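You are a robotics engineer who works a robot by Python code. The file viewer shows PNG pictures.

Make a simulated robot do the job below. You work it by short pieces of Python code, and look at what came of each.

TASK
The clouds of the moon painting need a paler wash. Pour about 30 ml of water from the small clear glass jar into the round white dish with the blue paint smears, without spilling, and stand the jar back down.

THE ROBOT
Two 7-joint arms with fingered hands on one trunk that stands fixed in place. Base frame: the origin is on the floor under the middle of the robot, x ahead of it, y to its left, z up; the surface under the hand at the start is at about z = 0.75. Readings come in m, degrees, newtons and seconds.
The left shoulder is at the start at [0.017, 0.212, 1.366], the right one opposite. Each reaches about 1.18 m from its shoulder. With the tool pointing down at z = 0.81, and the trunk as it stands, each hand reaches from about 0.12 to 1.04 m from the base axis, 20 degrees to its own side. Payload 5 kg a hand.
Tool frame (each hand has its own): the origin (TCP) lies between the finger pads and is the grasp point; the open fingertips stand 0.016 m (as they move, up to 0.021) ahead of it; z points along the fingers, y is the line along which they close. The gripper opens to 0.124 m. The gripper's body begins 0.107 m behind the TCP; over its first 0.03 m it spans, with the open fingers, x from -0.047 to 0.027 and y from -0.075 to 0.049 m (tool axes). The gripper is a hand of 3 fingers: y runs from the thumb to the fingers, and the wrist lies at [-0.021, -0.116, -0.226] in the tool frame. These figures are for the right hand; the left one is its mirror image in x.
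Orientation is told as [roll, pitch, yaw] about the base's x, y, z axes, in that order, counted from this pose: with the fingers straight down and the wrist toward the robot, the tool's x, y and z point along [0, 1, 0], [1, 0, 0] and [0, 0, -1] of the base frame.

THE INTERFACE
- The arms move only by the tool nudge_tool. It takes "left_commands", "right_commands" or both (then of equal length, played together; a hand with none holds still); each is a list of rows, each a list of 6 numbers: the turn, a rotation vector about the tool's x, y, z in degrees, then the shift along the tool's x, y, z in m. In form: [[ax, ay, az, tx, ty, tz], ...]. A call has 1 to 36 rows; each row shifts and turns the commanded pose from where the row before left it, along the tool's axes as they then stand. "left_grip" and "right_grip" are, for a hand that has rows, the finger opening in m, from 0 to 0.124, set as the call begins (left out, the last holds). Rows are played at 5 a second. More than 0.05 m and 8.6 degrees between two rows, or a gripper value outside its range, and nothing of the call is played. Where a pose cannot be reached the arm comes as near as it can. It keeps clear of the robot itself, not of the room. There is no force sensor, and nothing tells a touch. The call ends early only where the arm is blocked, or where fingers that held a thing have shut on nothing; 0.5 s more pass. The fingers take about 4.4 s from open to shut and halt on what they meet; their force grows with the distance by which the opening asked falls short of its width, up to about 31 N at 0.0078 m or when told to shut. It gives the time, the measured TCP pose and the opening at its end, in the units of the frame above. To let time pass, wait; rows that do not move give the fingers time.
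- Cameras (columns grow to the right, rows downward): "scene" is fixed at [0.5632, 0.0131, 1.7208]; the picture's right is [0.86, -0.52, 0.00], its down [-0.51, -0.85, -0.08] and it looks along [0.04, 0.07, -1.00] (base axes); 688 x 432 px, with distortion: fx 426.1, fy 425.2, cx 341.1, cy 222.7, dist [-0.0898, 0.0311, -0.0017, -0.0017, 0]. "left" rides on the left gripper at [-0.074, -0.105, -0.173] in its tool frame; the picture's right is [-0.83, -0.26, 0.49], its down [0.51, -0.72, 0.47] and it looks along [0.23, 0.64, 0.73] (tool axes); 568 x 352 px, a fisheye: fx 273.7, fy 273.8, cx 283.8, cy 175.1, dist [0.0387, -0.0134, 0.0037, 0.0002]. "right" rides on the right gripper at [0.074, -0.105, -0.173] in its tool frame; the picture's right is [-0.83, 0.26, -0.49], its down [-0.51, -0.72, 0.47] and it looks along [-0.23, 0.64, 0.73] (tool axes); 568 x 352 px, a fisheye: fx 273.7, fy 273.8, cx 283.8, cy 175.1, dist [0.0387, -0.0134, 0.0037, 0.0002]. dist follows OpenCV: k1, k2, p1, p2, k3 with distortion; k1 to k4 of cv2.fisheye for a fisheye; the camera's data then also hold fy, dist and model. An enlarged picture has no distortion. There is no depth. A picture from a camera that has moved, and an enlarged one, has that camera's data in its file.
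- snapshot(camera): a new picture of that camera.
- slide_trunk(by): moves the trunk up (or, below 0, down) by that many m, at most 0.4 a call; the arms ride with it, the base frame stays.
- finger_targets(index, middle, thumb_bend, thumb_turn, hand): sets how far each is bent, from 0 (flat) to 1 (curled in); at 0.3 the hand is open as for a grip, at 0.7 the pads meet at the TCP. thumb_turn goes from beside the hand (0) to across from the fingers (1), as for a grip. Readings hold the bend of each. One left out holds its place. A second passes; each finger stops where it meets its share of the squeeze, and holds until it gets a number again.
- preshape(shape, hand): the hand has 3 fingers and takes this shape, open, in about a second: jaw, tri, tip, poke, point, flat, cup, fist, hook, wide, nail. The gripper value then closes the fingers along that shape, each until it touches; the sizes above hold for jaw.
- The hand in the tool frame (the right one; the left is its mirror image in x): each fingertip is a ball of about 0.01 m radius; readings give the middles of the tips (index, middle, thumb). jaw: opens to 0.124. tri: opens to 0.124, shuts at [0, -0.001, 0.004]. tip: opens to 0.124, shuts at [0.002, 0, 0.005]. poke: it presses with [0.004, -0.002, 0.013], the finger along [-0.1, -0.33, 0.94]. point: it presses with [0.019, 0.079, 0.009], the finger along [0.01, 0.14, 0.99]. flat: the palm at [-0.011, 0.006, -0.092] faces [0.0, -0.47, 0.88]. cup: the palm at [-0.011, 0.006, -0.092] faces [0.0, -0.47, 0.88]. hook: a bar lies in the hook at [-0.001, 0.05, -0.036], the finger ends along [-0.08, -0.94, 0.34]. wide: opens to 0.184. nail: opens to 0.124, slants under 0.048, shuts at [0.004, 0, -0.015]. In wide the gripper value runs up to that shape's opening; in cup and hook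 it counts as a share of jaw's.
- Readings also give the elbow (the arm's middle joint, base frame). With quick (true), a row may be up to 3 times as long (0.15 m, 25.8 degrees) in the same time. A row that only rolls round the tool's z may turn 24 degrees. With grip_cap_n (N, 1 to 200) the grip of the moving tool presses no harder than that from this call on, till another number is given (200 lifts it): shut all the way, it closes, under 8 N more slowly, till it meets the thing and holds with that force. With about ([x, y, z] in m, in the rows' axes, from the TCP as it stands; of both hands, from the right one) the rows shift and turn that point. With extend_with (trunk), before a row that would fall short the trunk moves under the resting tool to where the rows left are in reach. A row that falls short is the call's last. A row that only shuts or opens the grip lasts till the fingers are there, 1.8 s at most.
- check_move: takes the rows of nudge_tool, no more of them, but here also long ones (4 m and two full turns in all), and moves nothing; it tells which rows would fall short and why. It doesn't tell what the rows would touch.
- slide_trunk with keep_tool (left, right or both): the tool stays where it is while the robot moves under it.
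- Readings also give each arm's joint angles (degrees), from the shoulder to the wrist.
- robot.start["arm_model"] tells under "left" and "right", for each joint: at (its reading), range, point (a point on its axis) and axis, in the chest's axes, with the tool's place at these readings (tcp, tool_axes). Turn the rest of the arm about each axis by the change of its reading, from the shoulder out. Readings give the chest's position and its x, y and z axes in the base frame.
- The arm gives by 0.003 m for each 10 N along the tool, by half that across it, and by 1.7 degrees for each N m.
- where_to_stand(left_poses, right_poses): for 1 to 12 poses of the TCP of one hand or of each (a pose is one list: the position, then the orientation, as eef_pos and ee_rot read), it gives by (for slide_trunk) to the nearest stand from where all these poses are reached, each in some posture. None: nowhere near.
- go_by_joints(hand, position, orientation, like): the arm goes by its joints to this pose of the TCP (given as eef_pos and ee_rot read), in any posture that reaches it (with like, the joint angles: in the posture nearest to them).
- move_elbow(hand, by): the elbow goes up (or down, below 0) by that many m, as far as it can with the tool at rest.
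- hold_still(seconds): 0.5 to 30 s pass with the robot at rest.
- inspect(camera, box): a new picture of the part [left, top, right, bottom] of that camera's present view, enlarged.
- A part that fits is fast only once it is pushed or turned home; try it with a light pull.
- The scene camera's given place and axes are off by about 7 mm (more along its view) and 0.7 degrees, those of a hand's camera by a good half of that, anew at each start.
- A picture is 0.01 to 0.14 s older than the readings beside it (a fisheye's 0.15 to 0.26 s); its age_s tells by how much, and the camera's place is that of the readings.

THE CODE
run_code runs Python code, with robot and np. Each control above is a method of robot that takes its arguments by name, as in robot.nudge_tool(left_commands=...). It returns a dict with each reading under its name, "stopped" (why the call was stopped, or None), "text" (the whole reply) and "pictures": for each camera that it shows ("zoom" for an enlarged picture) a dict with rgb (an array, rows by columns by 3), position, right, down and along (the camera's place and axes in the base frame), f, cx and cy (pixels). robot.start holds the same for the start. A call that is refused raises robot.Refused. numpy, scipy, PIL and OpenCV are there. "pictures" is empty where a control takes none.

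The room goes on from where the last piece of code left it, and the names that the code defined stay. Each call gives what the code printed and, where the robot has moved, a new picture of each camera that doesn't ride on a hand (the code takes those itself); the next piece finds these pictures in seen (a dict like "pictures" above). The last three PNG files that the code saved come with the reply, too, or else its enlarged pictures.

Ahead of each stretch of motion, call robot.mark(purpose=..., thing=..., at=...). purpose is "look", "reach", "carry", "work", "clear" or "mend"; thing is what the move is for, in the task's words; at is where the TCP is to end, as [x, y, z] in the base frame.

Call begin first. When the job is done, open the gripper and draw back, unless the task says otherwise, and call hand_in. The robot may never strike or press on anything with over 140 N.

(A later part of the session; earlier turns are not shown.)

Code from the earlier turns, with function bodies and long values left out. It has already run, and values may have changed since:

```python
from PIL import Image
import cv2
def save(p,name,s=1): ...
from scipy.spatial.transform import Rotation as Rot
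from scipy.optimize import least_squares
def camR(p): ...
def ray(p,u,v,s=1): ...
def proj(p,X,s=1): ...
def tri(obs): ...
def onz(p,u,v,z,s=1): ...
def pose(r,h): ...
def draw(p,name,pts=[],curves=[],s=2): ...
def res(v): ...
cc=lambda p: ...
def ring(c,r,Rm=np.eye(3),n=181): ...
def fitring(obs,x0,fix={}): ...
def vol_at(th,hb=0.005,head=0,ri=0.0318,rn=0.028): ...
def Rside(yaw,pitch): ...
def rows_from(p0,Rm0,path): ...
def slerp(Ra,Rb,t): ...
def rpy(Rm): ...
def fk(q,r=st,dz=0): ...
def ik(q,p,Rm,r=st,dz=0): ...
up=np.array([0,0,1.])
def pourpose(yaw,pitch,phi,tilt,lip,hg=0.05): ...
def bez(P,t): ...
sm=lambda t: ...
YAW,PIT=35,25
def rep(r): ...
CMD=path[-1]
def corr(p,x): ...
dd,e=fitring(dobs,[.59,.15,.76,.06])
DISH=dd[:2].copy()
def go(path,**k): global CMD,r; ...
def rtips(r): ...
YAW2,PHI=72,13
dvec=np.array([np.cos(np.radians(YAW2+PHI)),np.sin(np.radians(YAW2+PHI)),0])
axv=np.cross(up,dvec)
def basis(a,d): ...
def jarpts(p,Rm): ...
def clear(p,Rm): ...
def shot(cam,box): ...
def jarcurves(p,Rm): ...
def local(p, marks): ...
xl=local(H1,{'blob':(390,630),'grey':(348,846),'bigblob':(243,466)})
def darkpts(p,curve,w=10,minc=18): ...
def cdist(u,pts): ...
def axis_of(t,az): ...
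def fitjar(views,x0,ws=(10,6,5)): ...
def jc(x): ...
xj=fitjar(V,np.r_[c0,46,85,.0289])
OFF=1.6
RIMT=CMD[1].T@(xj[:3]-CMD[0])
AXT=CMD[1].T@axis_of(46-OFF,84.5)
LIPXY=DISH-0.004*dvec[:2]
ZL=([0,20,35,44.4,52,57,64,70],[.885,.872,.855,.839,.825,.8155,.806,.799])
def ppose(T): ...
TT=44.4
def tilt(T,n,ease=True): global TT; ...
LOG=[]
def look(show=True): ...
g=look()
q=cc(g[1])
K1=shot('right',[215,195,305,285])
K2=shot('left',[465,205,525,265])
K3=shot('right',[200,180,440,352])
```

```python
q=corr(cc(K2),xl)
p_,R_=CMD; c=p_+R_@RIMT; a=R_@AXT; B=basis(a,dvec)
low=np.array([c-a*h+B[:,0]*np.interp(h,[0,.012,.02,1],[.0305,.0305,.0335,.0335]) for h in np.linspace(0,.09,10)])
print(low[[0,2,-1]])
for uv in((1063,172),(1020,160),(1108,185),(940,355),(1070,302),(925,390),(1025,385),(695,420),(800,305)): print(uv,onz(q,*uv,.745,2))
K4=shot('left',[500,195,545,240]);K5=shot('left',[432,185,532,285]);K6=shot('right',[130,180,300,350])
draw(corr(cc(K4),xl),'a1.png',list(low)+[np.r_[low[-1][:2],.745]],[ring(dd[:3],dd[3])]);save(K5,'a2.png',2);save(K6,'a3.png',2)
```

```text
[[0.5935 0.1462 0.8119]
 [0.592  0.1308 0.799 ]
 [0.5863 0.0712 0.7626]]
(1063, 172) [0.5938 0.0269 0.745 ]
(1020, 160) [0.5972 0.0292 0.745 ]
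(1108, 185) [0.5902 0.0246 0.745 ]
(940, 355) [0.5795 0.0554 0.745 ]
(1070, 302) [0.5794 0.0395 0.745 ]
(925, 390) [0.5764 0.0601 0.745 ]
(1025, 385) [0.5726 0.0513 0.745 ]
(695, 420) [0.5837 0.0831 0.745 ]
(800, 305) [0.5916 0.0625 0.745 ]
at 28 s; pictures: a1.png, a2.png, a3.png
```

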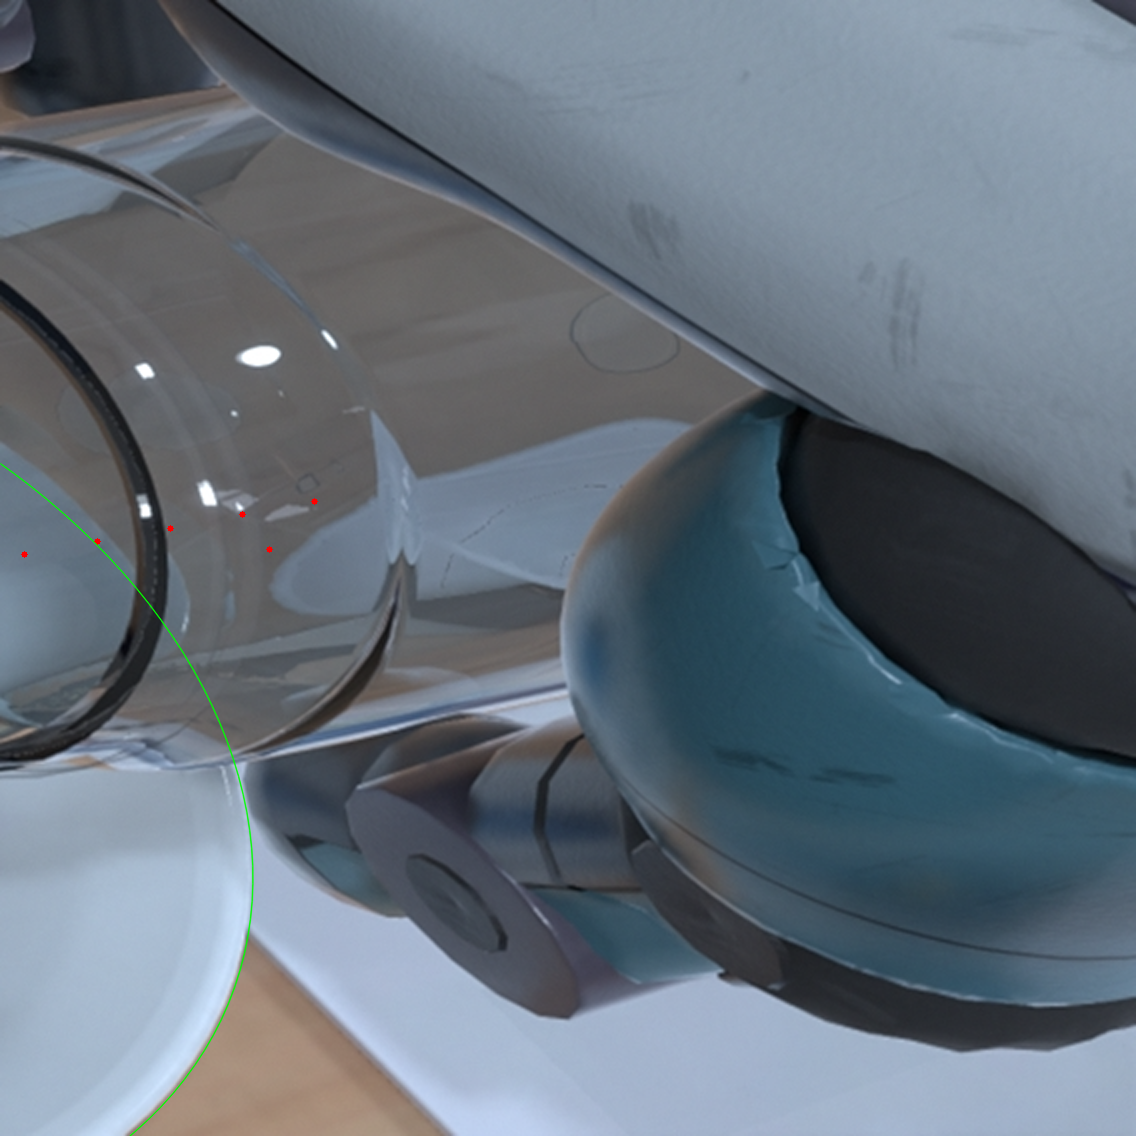

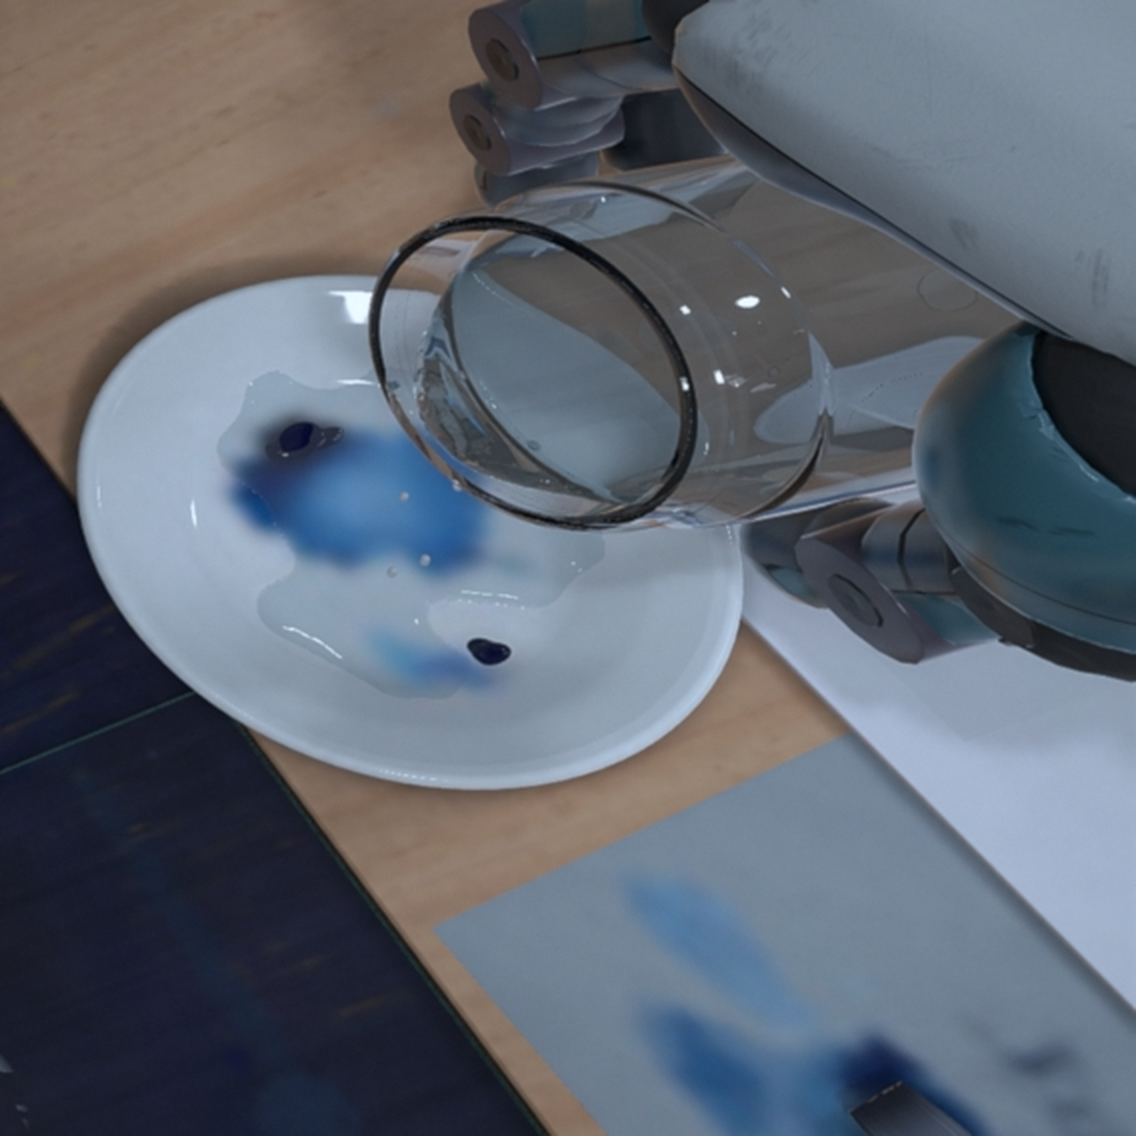

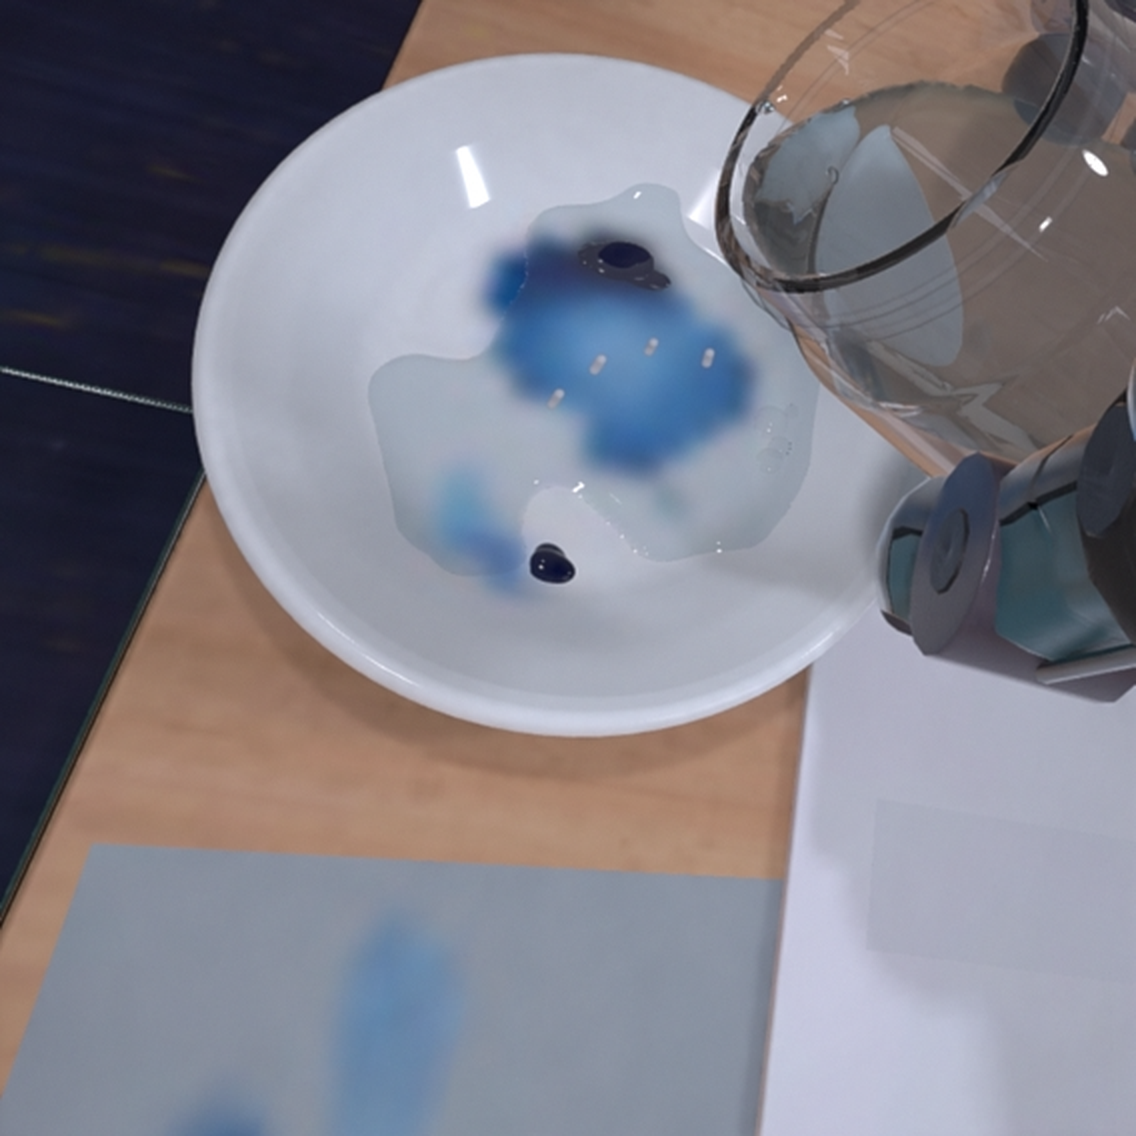

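```python
K7=shot('left',[432,185,532,285]);K8=shot('right',[130,180,300,350]);K9=shot('scene',[285,165,360,240])
xl=local(K5,{'blob':(489,651),'grey':(435,930),'bigblob':(297,439)})
xr=local(K6,{'blob':(552,565),'grey':(90,845),'bigblob':(622,257),'tape':(877,800),'tape2':(868,947)})
ql,qr=corr(cc(K5),xl),corr(cc(K6),xr)
for a_ in((404,496),(425,560),(392,572),(457,484)):
    for b_ in((556,398),(598,364),(651,346),(709,356)):
        X,e=tri([(ql,*a_,2),(qr,*b_,2)])
        if e[0]<.0012: print(a_,b_,X-np.r_[DISH,0],e)
print('bubbles',onz(qr,775,440,.75,2)[:2]-DISH)
for p,n in zip((K7,K8,K9),('a1','a2','a3')): save(p,n+'.png',2 if n=='a3' else 1.5)
```

```text
[0.0011 0.0005 0.0013] [0.043  0.0341 0.0654] 1.105628818200566
[-0.0035 -0.0007  0.0001] [-0.0382 -0.0125  0.0912] 7.111898793431796
(404, 496) (651, 346) [ 0.0009 -0.0065  0.7604] [0.0, 0.0]
(425, 560) (598, 364) [-0.0149  0.0037  0.7781] [0.0002, 0.0002]
(392, 572) (556, 398) [-0.0119  0.0062  0.7604] [0.0002, 0.0002]
(457, 484) (709, 356) [-0.0023 -0.0148  0.767 ] [0.0, 0.0]
bubbles [-0.0043 -0.0325]
at 28 s; pictures: a1.png, a2.png, a3.png
```

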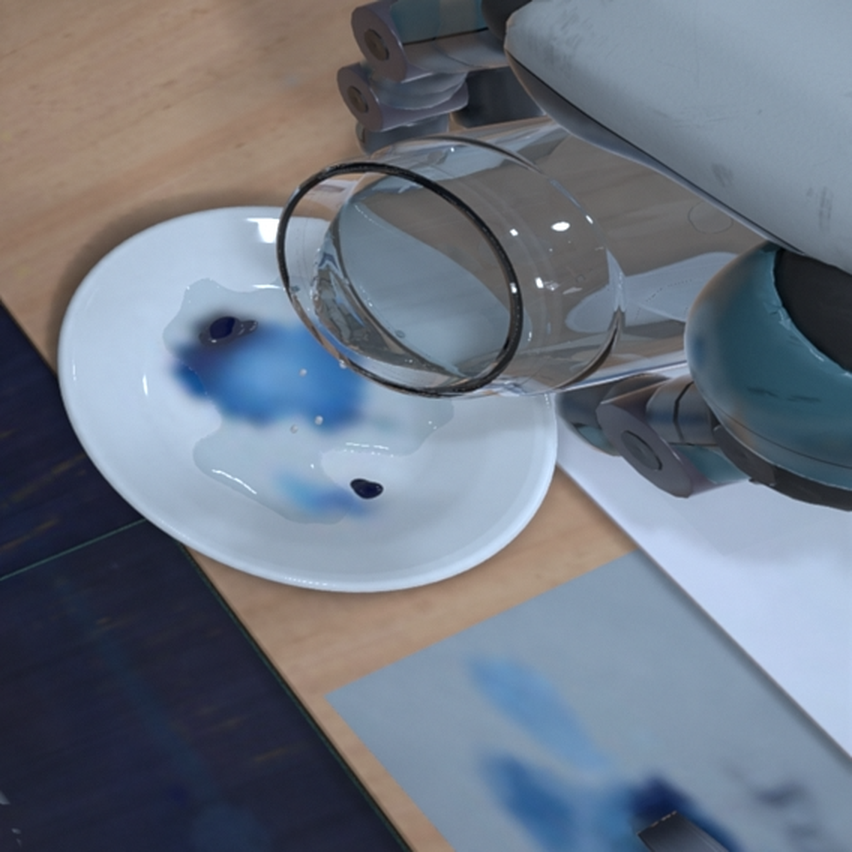

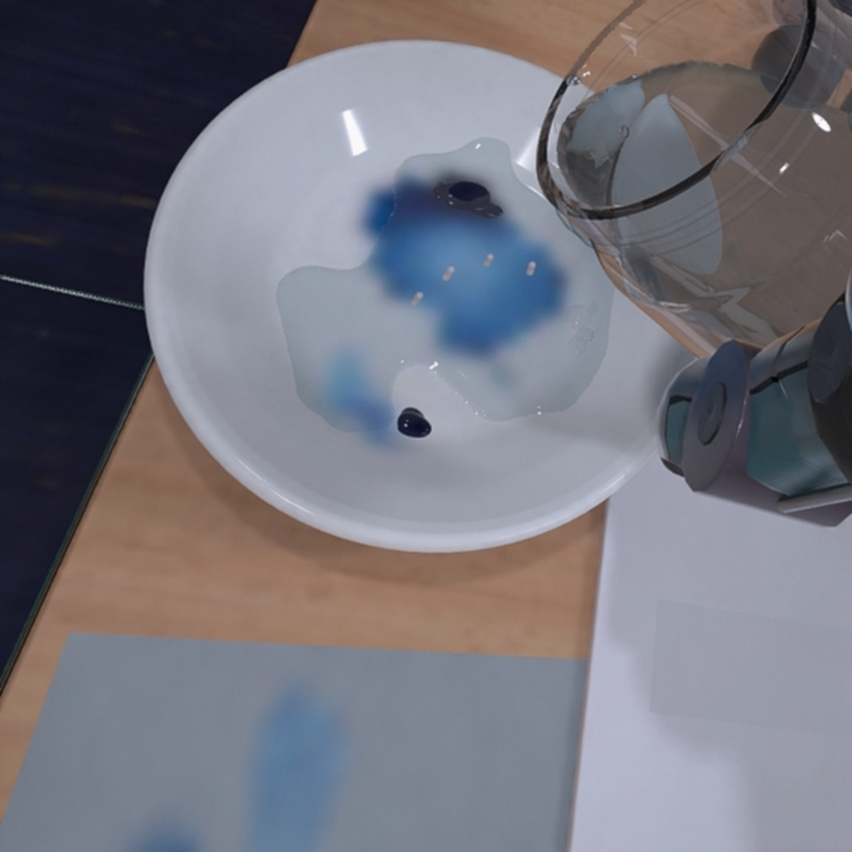

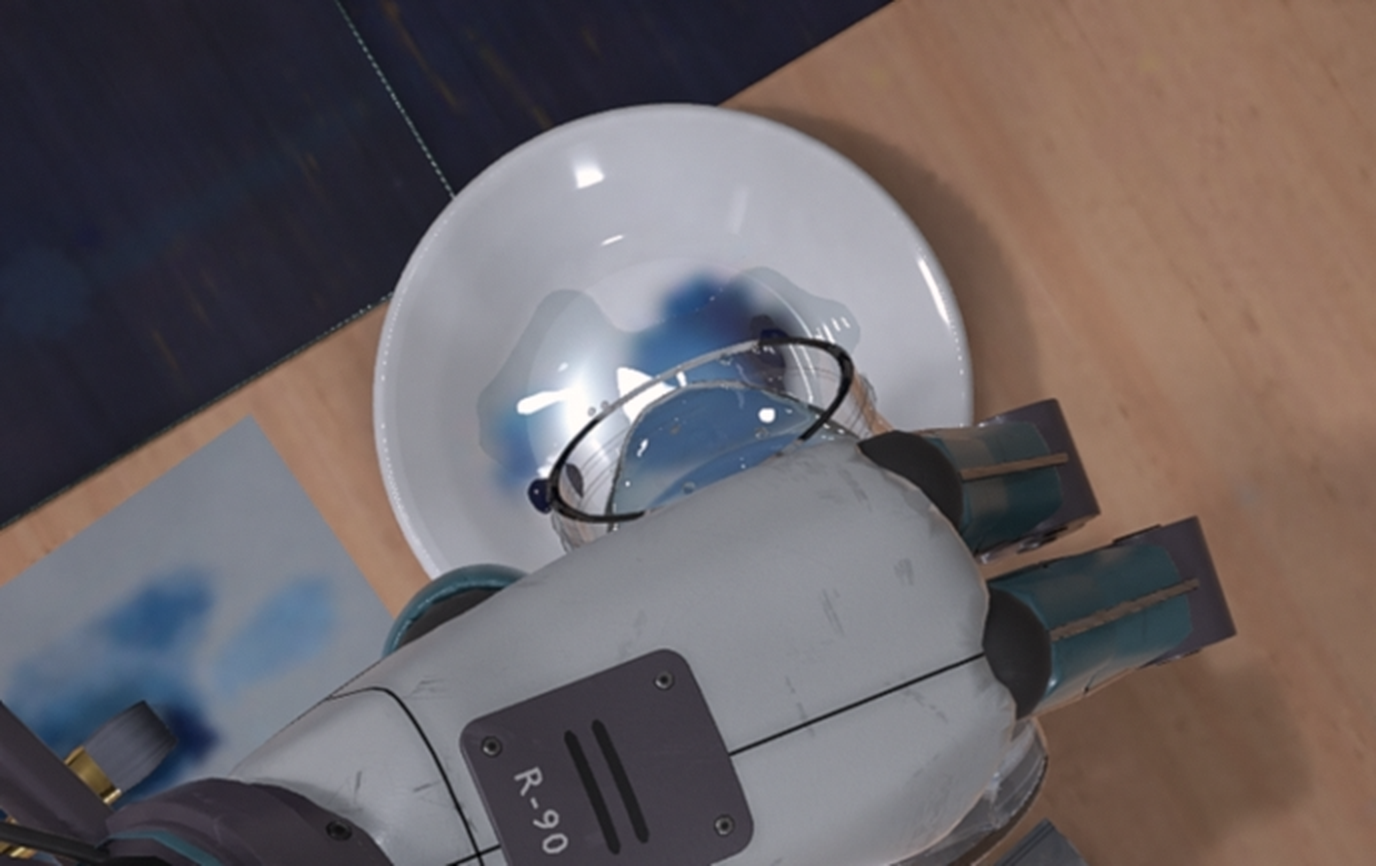

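```python
g=look(False)
V=[corr(cc(g[0]),xl),corr(cc(g[1]),xr),cc(g[2])]
xj2=fitjar(V,np.r_[CMD[0]+CMD[1]@RIMT,58.7,84.5,.0289]); print(xj2,'model',CMD[0]+CMD[1]@RIMT)
A_=LOG[0][1][1]['rgb'][20:340,180:480];B_=g[1]['rgb'][20:340,180:480]
im=cv2.resize(np.hstack([A_,B_]),None,fx=2.5,fy=2.5,interpolation=cv2.INTER_CUBIC); Image.fromarray(im).save('a1.png')
ga=LOG[0][1][1]['rgb'].mean(2);gb=g[1]['rgb'].mean(2)
ov=np.clip((np.dstack([ga,gb,gb])-50)*2,0,255).astype(np.uint8)[20:340,180:480]
Image.fromarray(cv2.resize(ov,None,fx=4,fy=4,interpolation=cv2.INTER_CUBIC)).save('a2.png')
draw(V[0],'a3.png',[],jc(xj2))
```

```text
n [146, 112, 108] med 0.5
[ 0.5931  0.1323  0.8356 59.503  84.9048  0.0288] model [0.5924 0.1304 0.838 ]
at 28 s; pictures: a1.png, a2.png, a3.png
```

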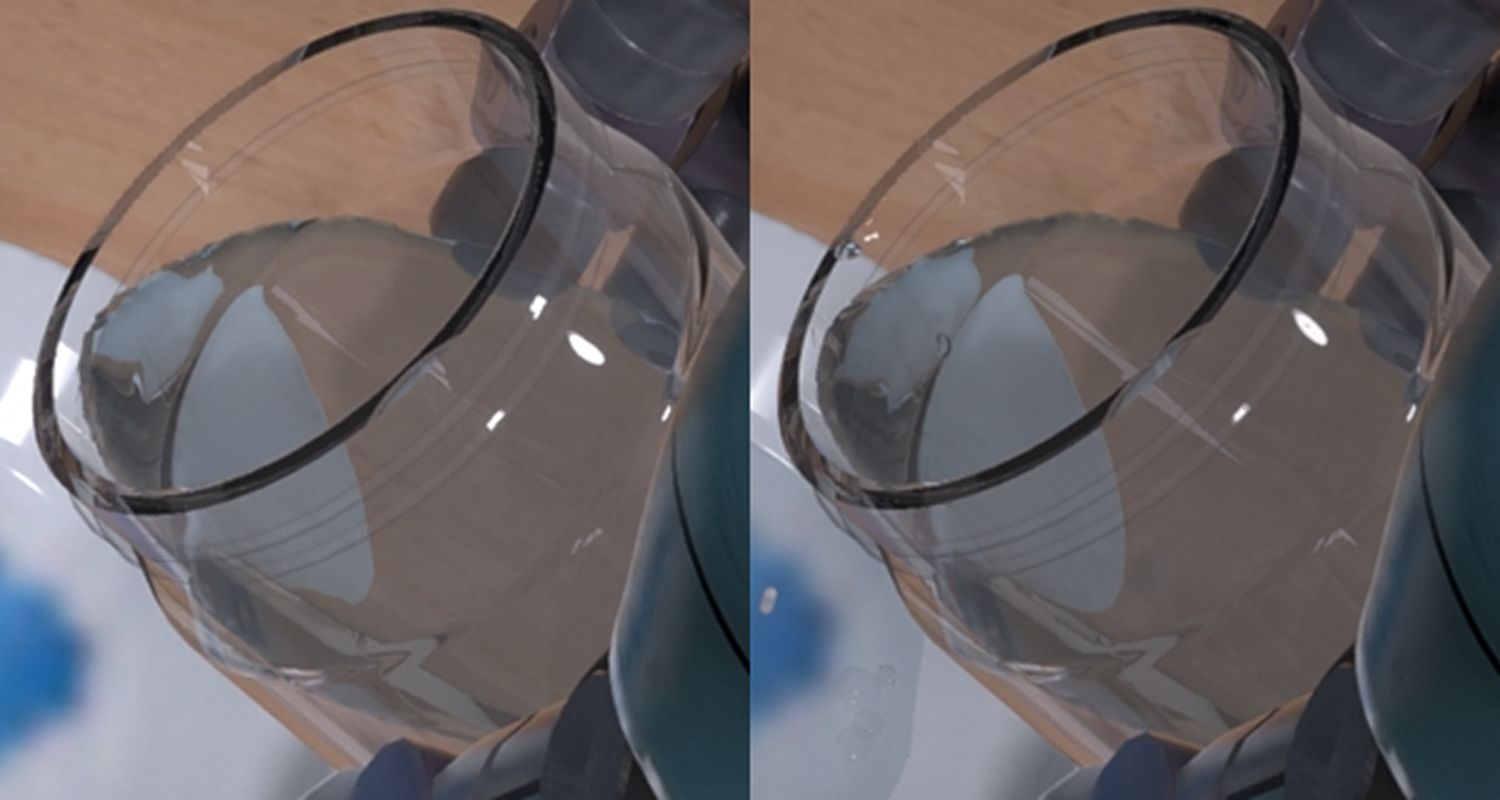

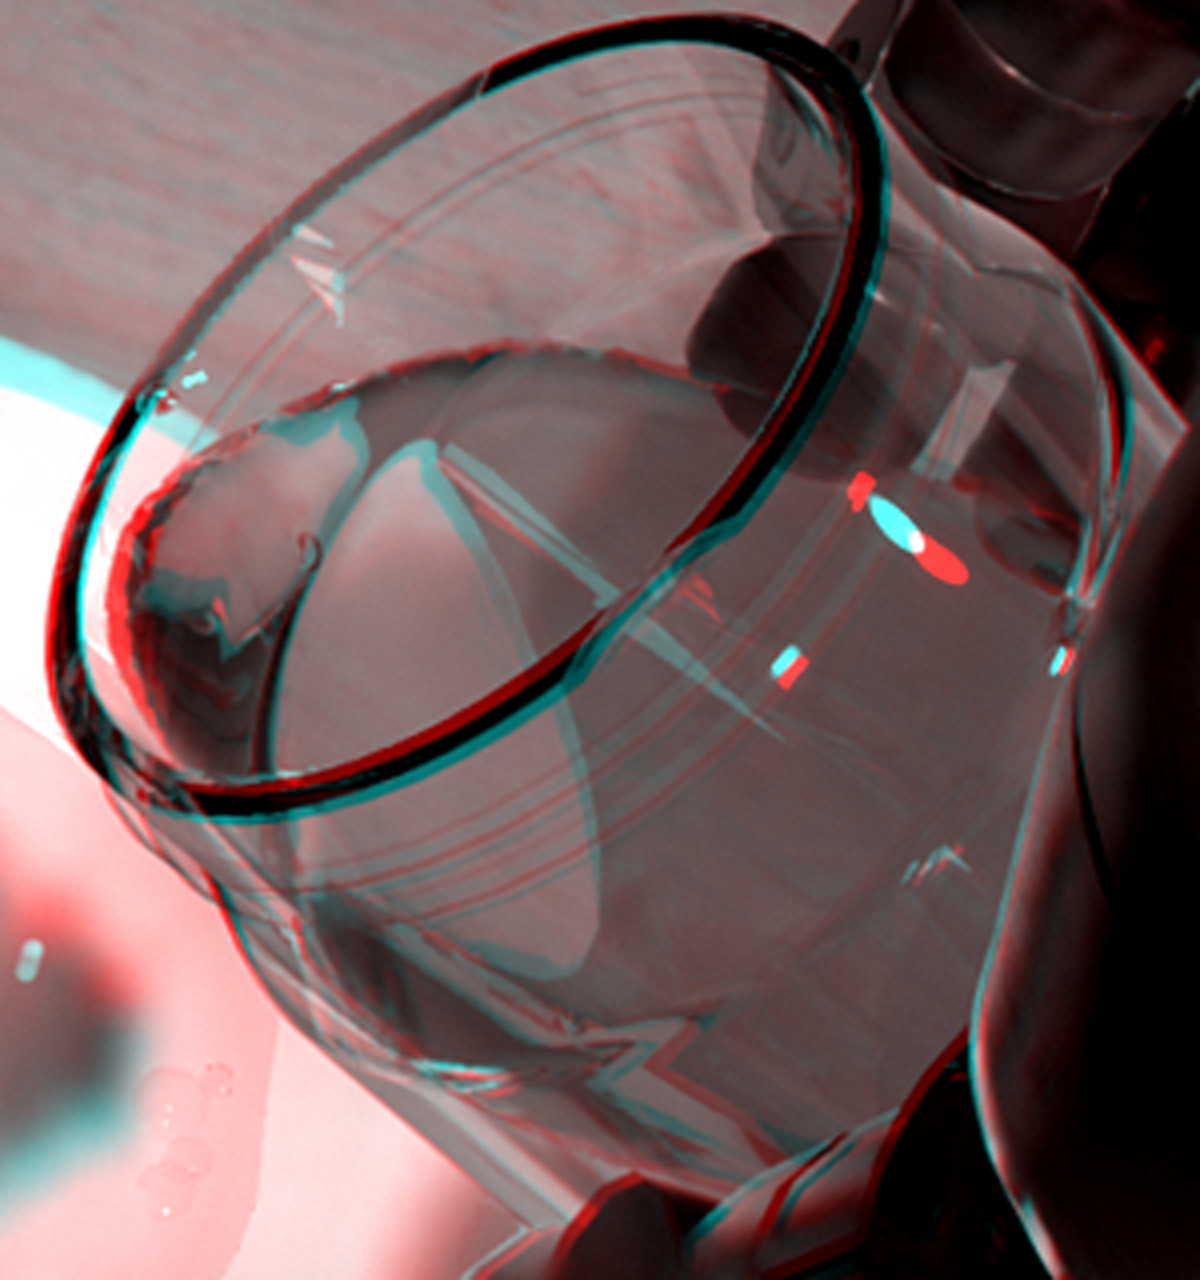

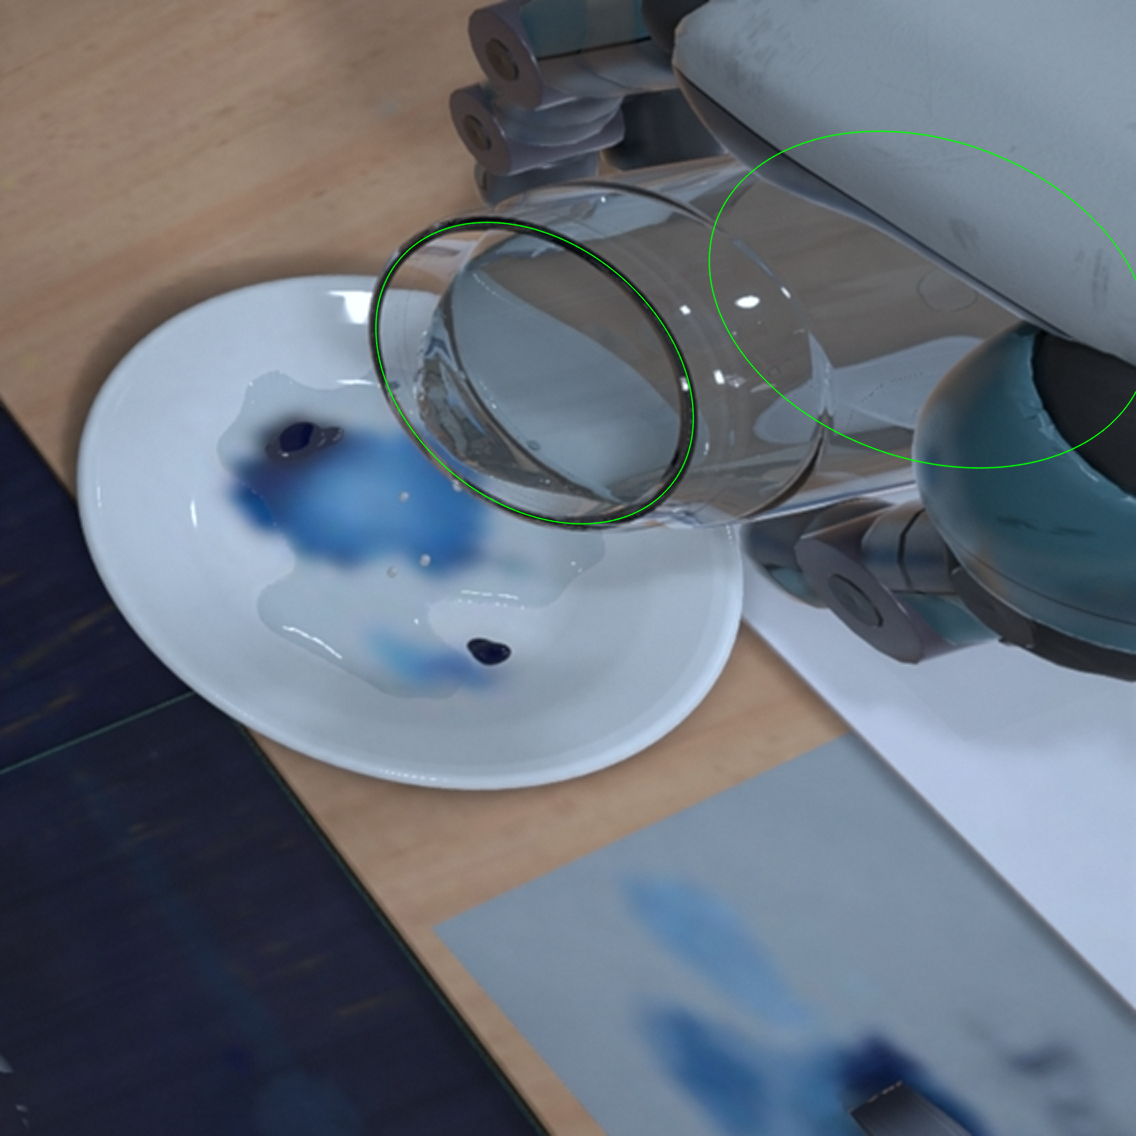

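```python
RIMT=CMD[1].T@(xj2[:3]-CMD[0]); AXT=CMD[1].T@axis_of(59.3,84.8)
pa,Ra=CMD
pb=pa+.029*dvec+[0,0,.005]
path=[(bez([pa,pa+[0,0,.009],pb+[0,0,.004]-.008*dvec,pb],sm(t)),Ra) for t in np.linspace(0,1,12)[1:]]
print([round(clear(*w_)[0],4) for w_ in path])
robot.mark(purpose='work',thing='pour water from the jar into the round white dish',at=list(map(float,pb)))
go(path); g=look()
```

```text
[np.float64(0.0096), np.float64(0.0108), np.float64(0.0115), np.float64(0.0116), np.float64(0.0105), np.float64(0.0083), np.float64(0.0057), np.float64(0.0054), np.float64(0.0065), np.float64(0.0071), np.float64(0.0073)]
{'stopped': None, 'time': 30.7, 'left_eef_pos': [0.6174, 0.3402, 1.0455], 'left_ee_rot': [-0.1, 0.0, 0.1], 'right_eef_pos': [0.5943, 0.1201, 0.8216], 'right_ee_rot': [5.3, -11.3, -11.6], 'right_finger_gap': 0.0556, 'right_shape': 'jaw', 'right_bend': [0.55, 0.54, 0.51, 1.0], 'right_fingertips': [[0.0078, 0.0328, 0.0056], [-0.0159, 0.0348, 0.0036], [0.0003, -0.0448, 0.004]], 'right_joint angles': [43.5, 15.3, -70.8, 102.8, -10.8, -87.8, 83.3], 'right_elbow': [0.2837, -0.3056, 0.9808], "right joints allow a turn about the tool's z of": [80.0, -100.0], 'chest position': [-0.0029, -0.0002, 1.3697]}
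cmd [0.5941 0.1198 0.8222] [  5.3444 -11.2681 -11.5255]
at 31 s; pictures: scene, a1.png, a2.png, a3.png
```

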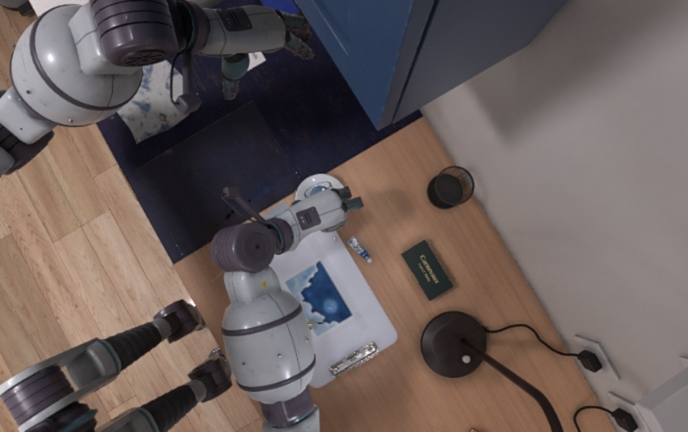

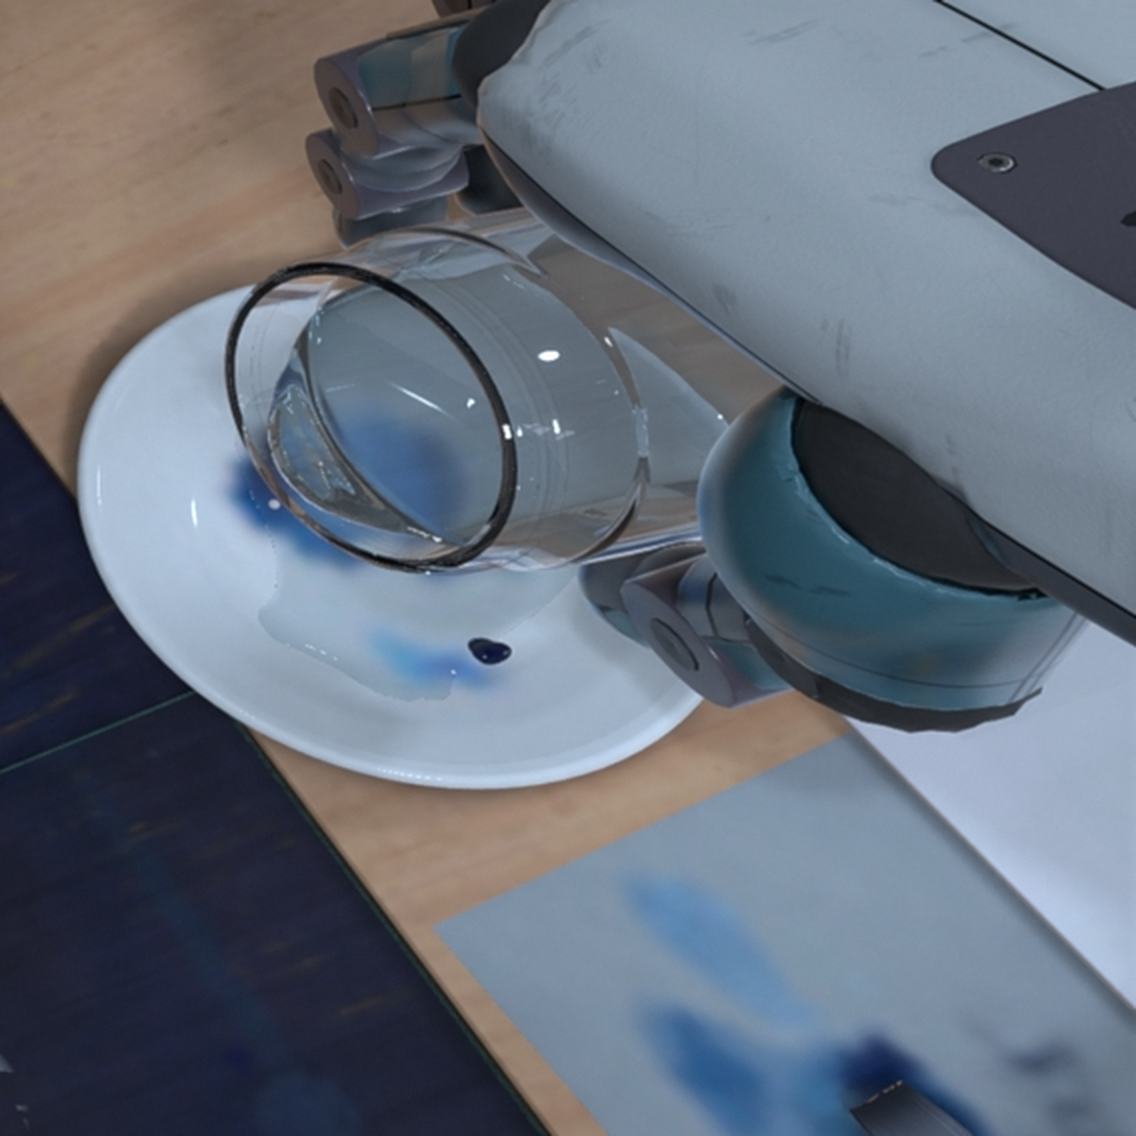

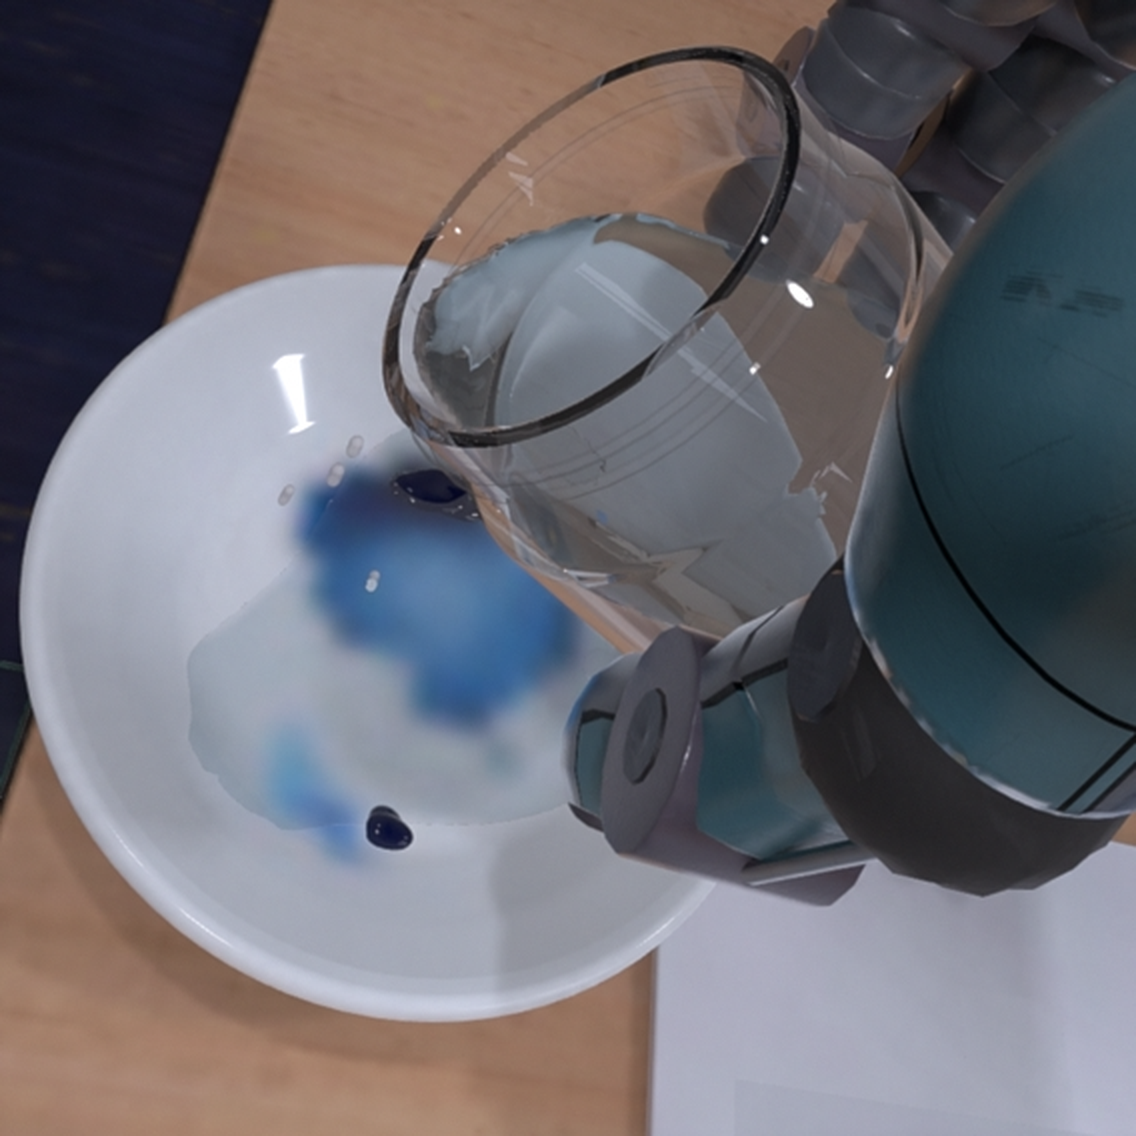

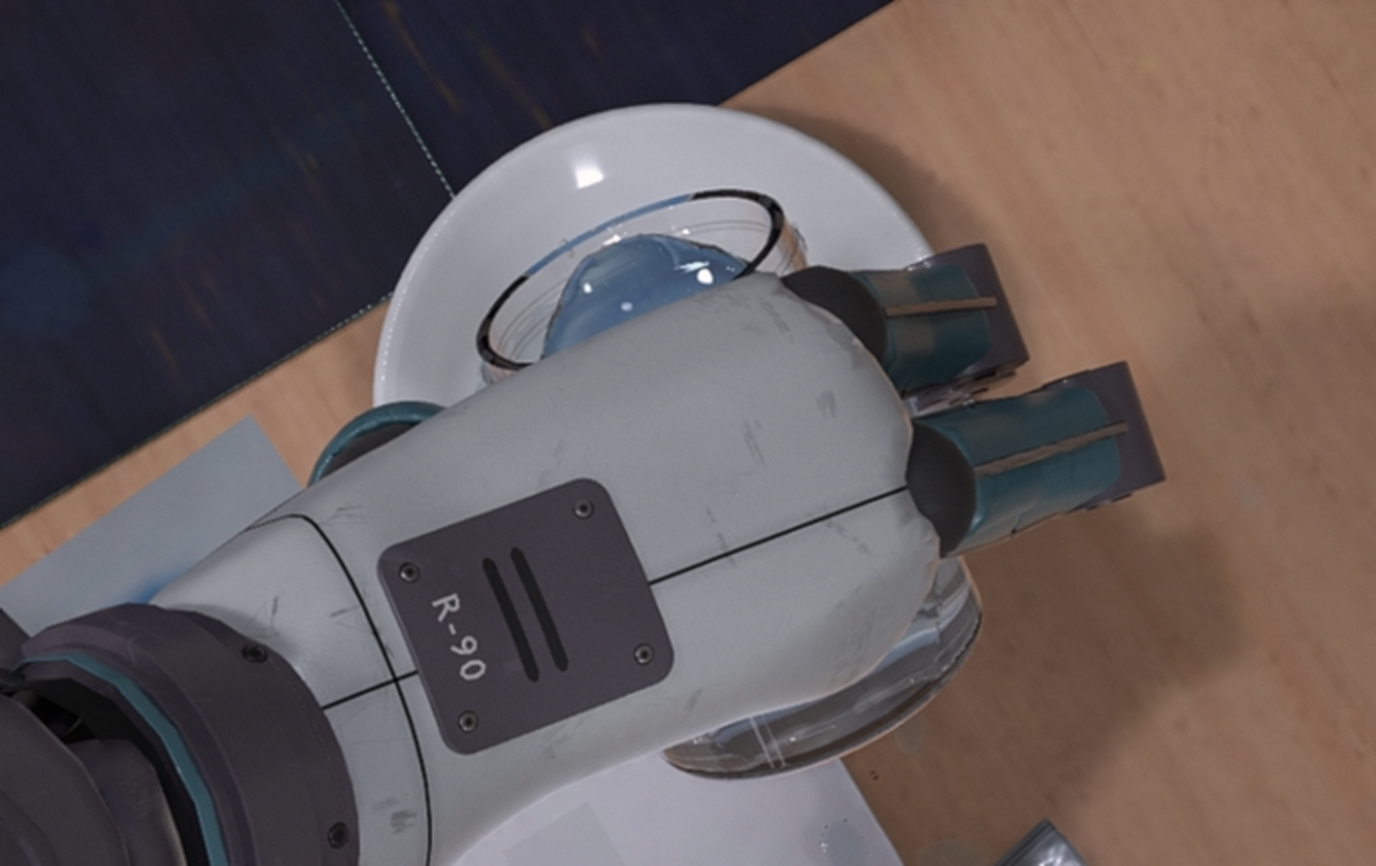

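```python
W1=shot('scene',[312,205,372,262])
def boost(p,name,s=2):
    im=p['rgb'].astype(float); bl=cv2.GaussianBlur(im,(0,0),25); o=np.clip(128+(cv2.GaussianBlur(im,(0,0),.8)-bl)*4,0,255).astype(np.uint8)
    Image.fromarray(cv2.resize(o,None,fx=s,fy=s,interpolation=cv2.INTER_CUBIC)).save(name)
save(W1,'a1.png',2);boost(W1,'a2.png');print(0.97/W1['f']/2*1000,'mm/px')
```

```text
0.15011297161781545 mm/px
at 34 s; pictures: a1.png, a2.png
```

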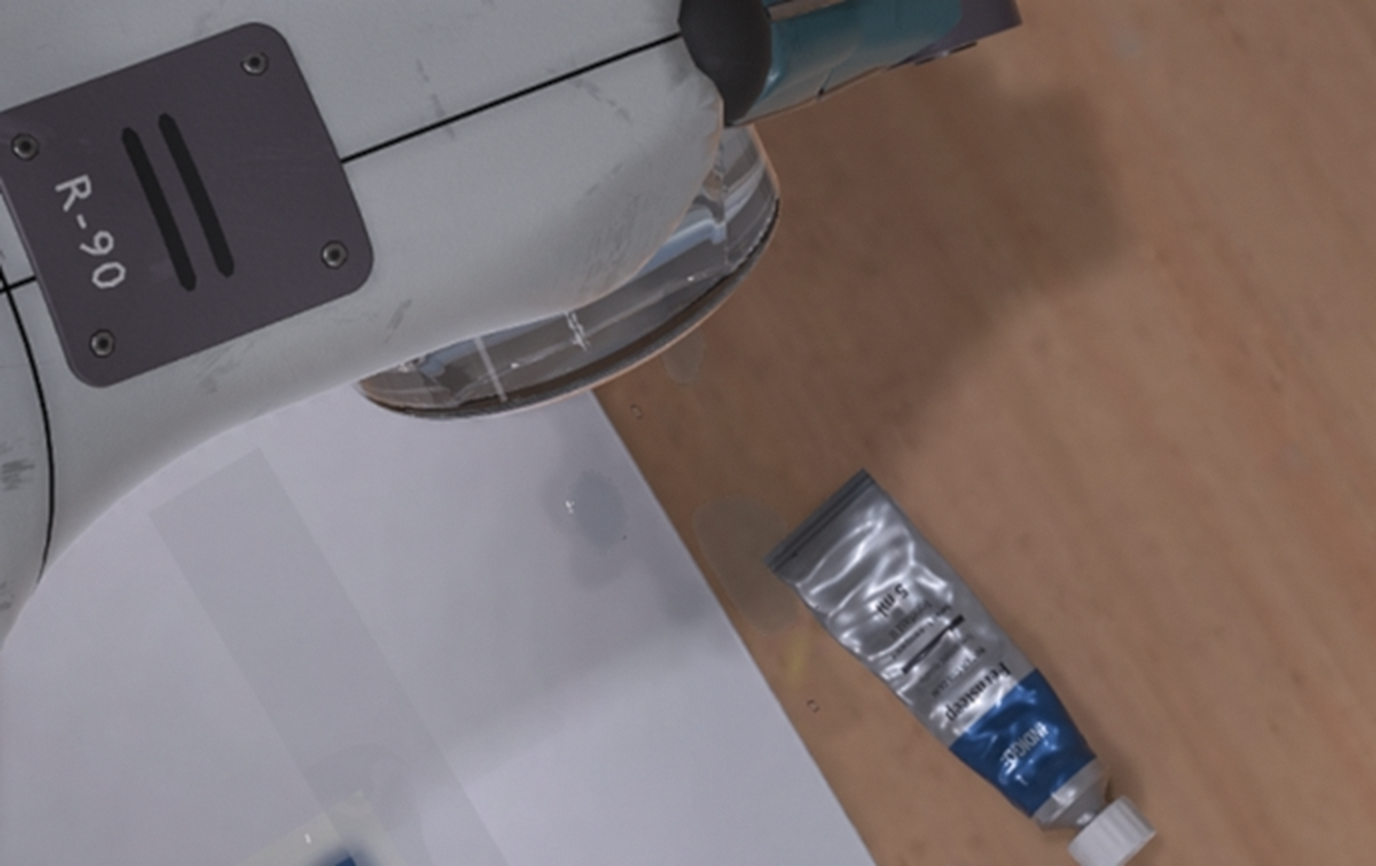

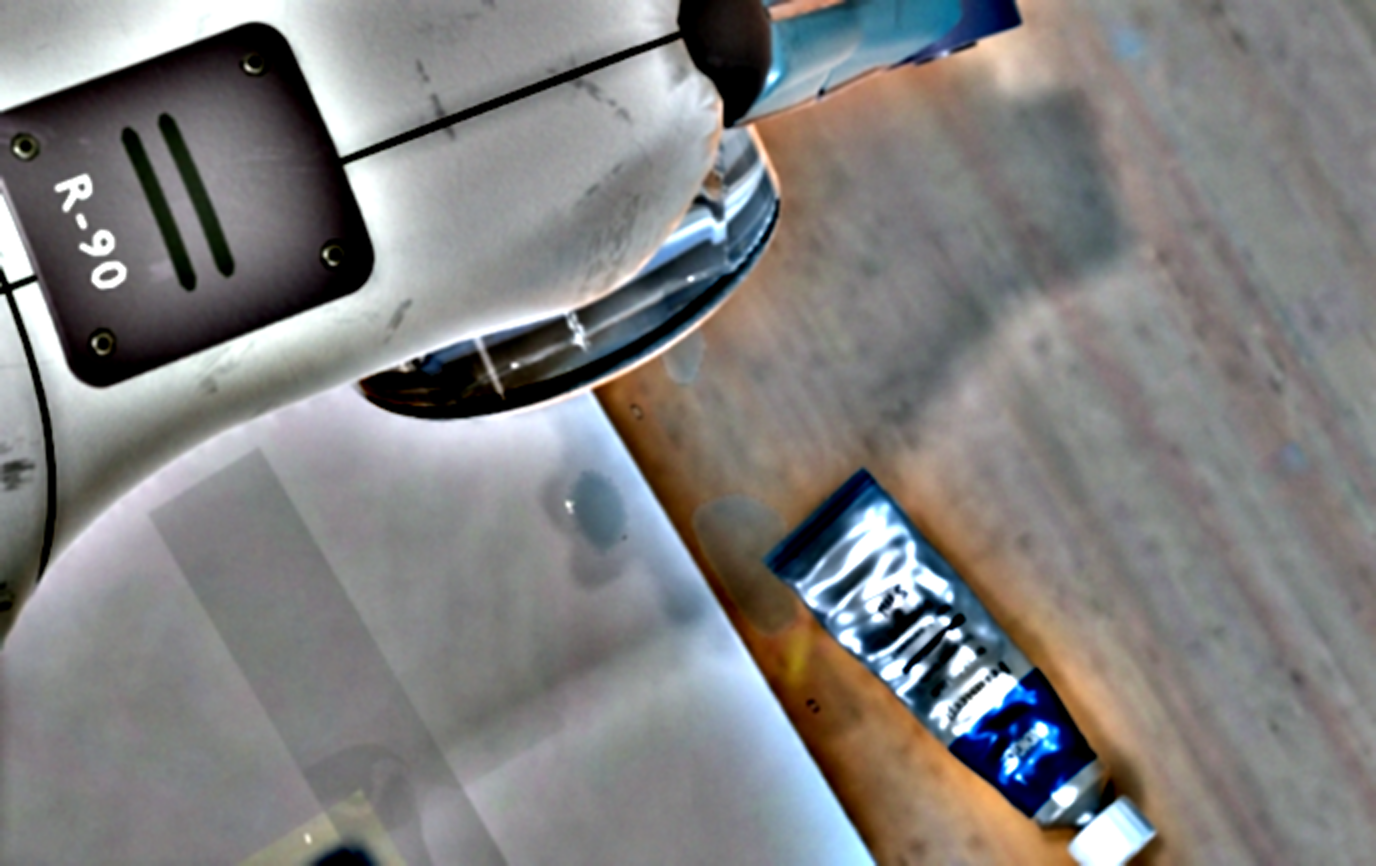

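```python
g=look(False)
def fit1(p,x0):
    x=np.array(x0[:5],float); rc=lambda x:ring(x[:3],.0288,basis(axis_of(x[3],x[4]),dvec),361)
    for w in(12,7,7):
        P=darkpts(p,rc(x),w); s=least_squares(lambda x:cdist(proj(p,rc(x)),P),x,loss='cauchy',f_scale=.5,x_scale=[.001]*3+[1,1]); x=s.x
    return np.r_[x,.0288],len(P),np.median(abs(s.fun))
base=corr(cc(LOG[2][1][1]),xr); cin=camR(base).T@(xj2[:3]-base['position']); ain=camR(base).T@axis_of(*xj2[3:5])
def guess(p):
    a=camR(p)@ain; return np.r_[p['position']+camR(p)@cin,np.degrees(np.arccos(a[2])),np.degrees(np.arctan2(a[1],a[0]))]
def waterline(x,head):
    a=axis_of(x[3],x[4]);B=basis(a,-up);lip=x[:3]+B[:,0]*.0278; out=[[],[]]
    for h in np.r_[np.linspace(0,.012,100),np.linspace(.012,.086,60)]:
        rr=np.interp(h,[0,.011,.021,1],[.0278,.0278,.0314,.0314]); c=x[:3]-a*h; cs_=(lip[2]+head-c[2])/(rr*B[2,0])
        if abs(cs_)<=1:
            for k,sg in enumerate((1,-1)): out[k].append(c+rr*(cs_*B[:,0]+sg*np.sqrt(1-cs_**2)*B[:,1]))
    return np.array(out[0][::-1]+out[1])
FJ=[]
for i,(T,gg) in enumerate(LOG):
    p=corr(cc(gg[1]),xr); x0=guess(p); x,n,e=fit1(p,x0); FJ.append((p,x)); print(i,'rigid',x0[3].round(2),'fit',x[3:5].round(2),(x[:3]-x0[:3])*1000,n,round(e,2))
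for i,n in((0,'a1'),(-1,'a2')):
    p,x=FJ[i]; draw(p,n+'.png',[],[waterline(x,h) for h in(-.003,0)])
save(g[0],'a3.png',1.5)
```

```text
0 rigid 56.76 fit [56.46 85.19] [-0.3267 -0.7806  0.5388] 285 0.34
1 rigid 59.51 fit [59.79 84.63] [-0.8973 -0.4953  1.3105] 273 0.41
2 rigid 59.5 fit [59.21 84.59] [ 0.0553 -0.3112  0.4522] 285 0.38
3 rigid 59.48 fit [59.19 84.73] [ 0.0563 -0.3294  0.4118] 277 0.38
4 rigid 59.48 fit [60.4  84.61] [ 0.3622  0.235  -0.852 ] 263 0.36
at 38 s; pictures: a1.png, a2.png, a3.png
```

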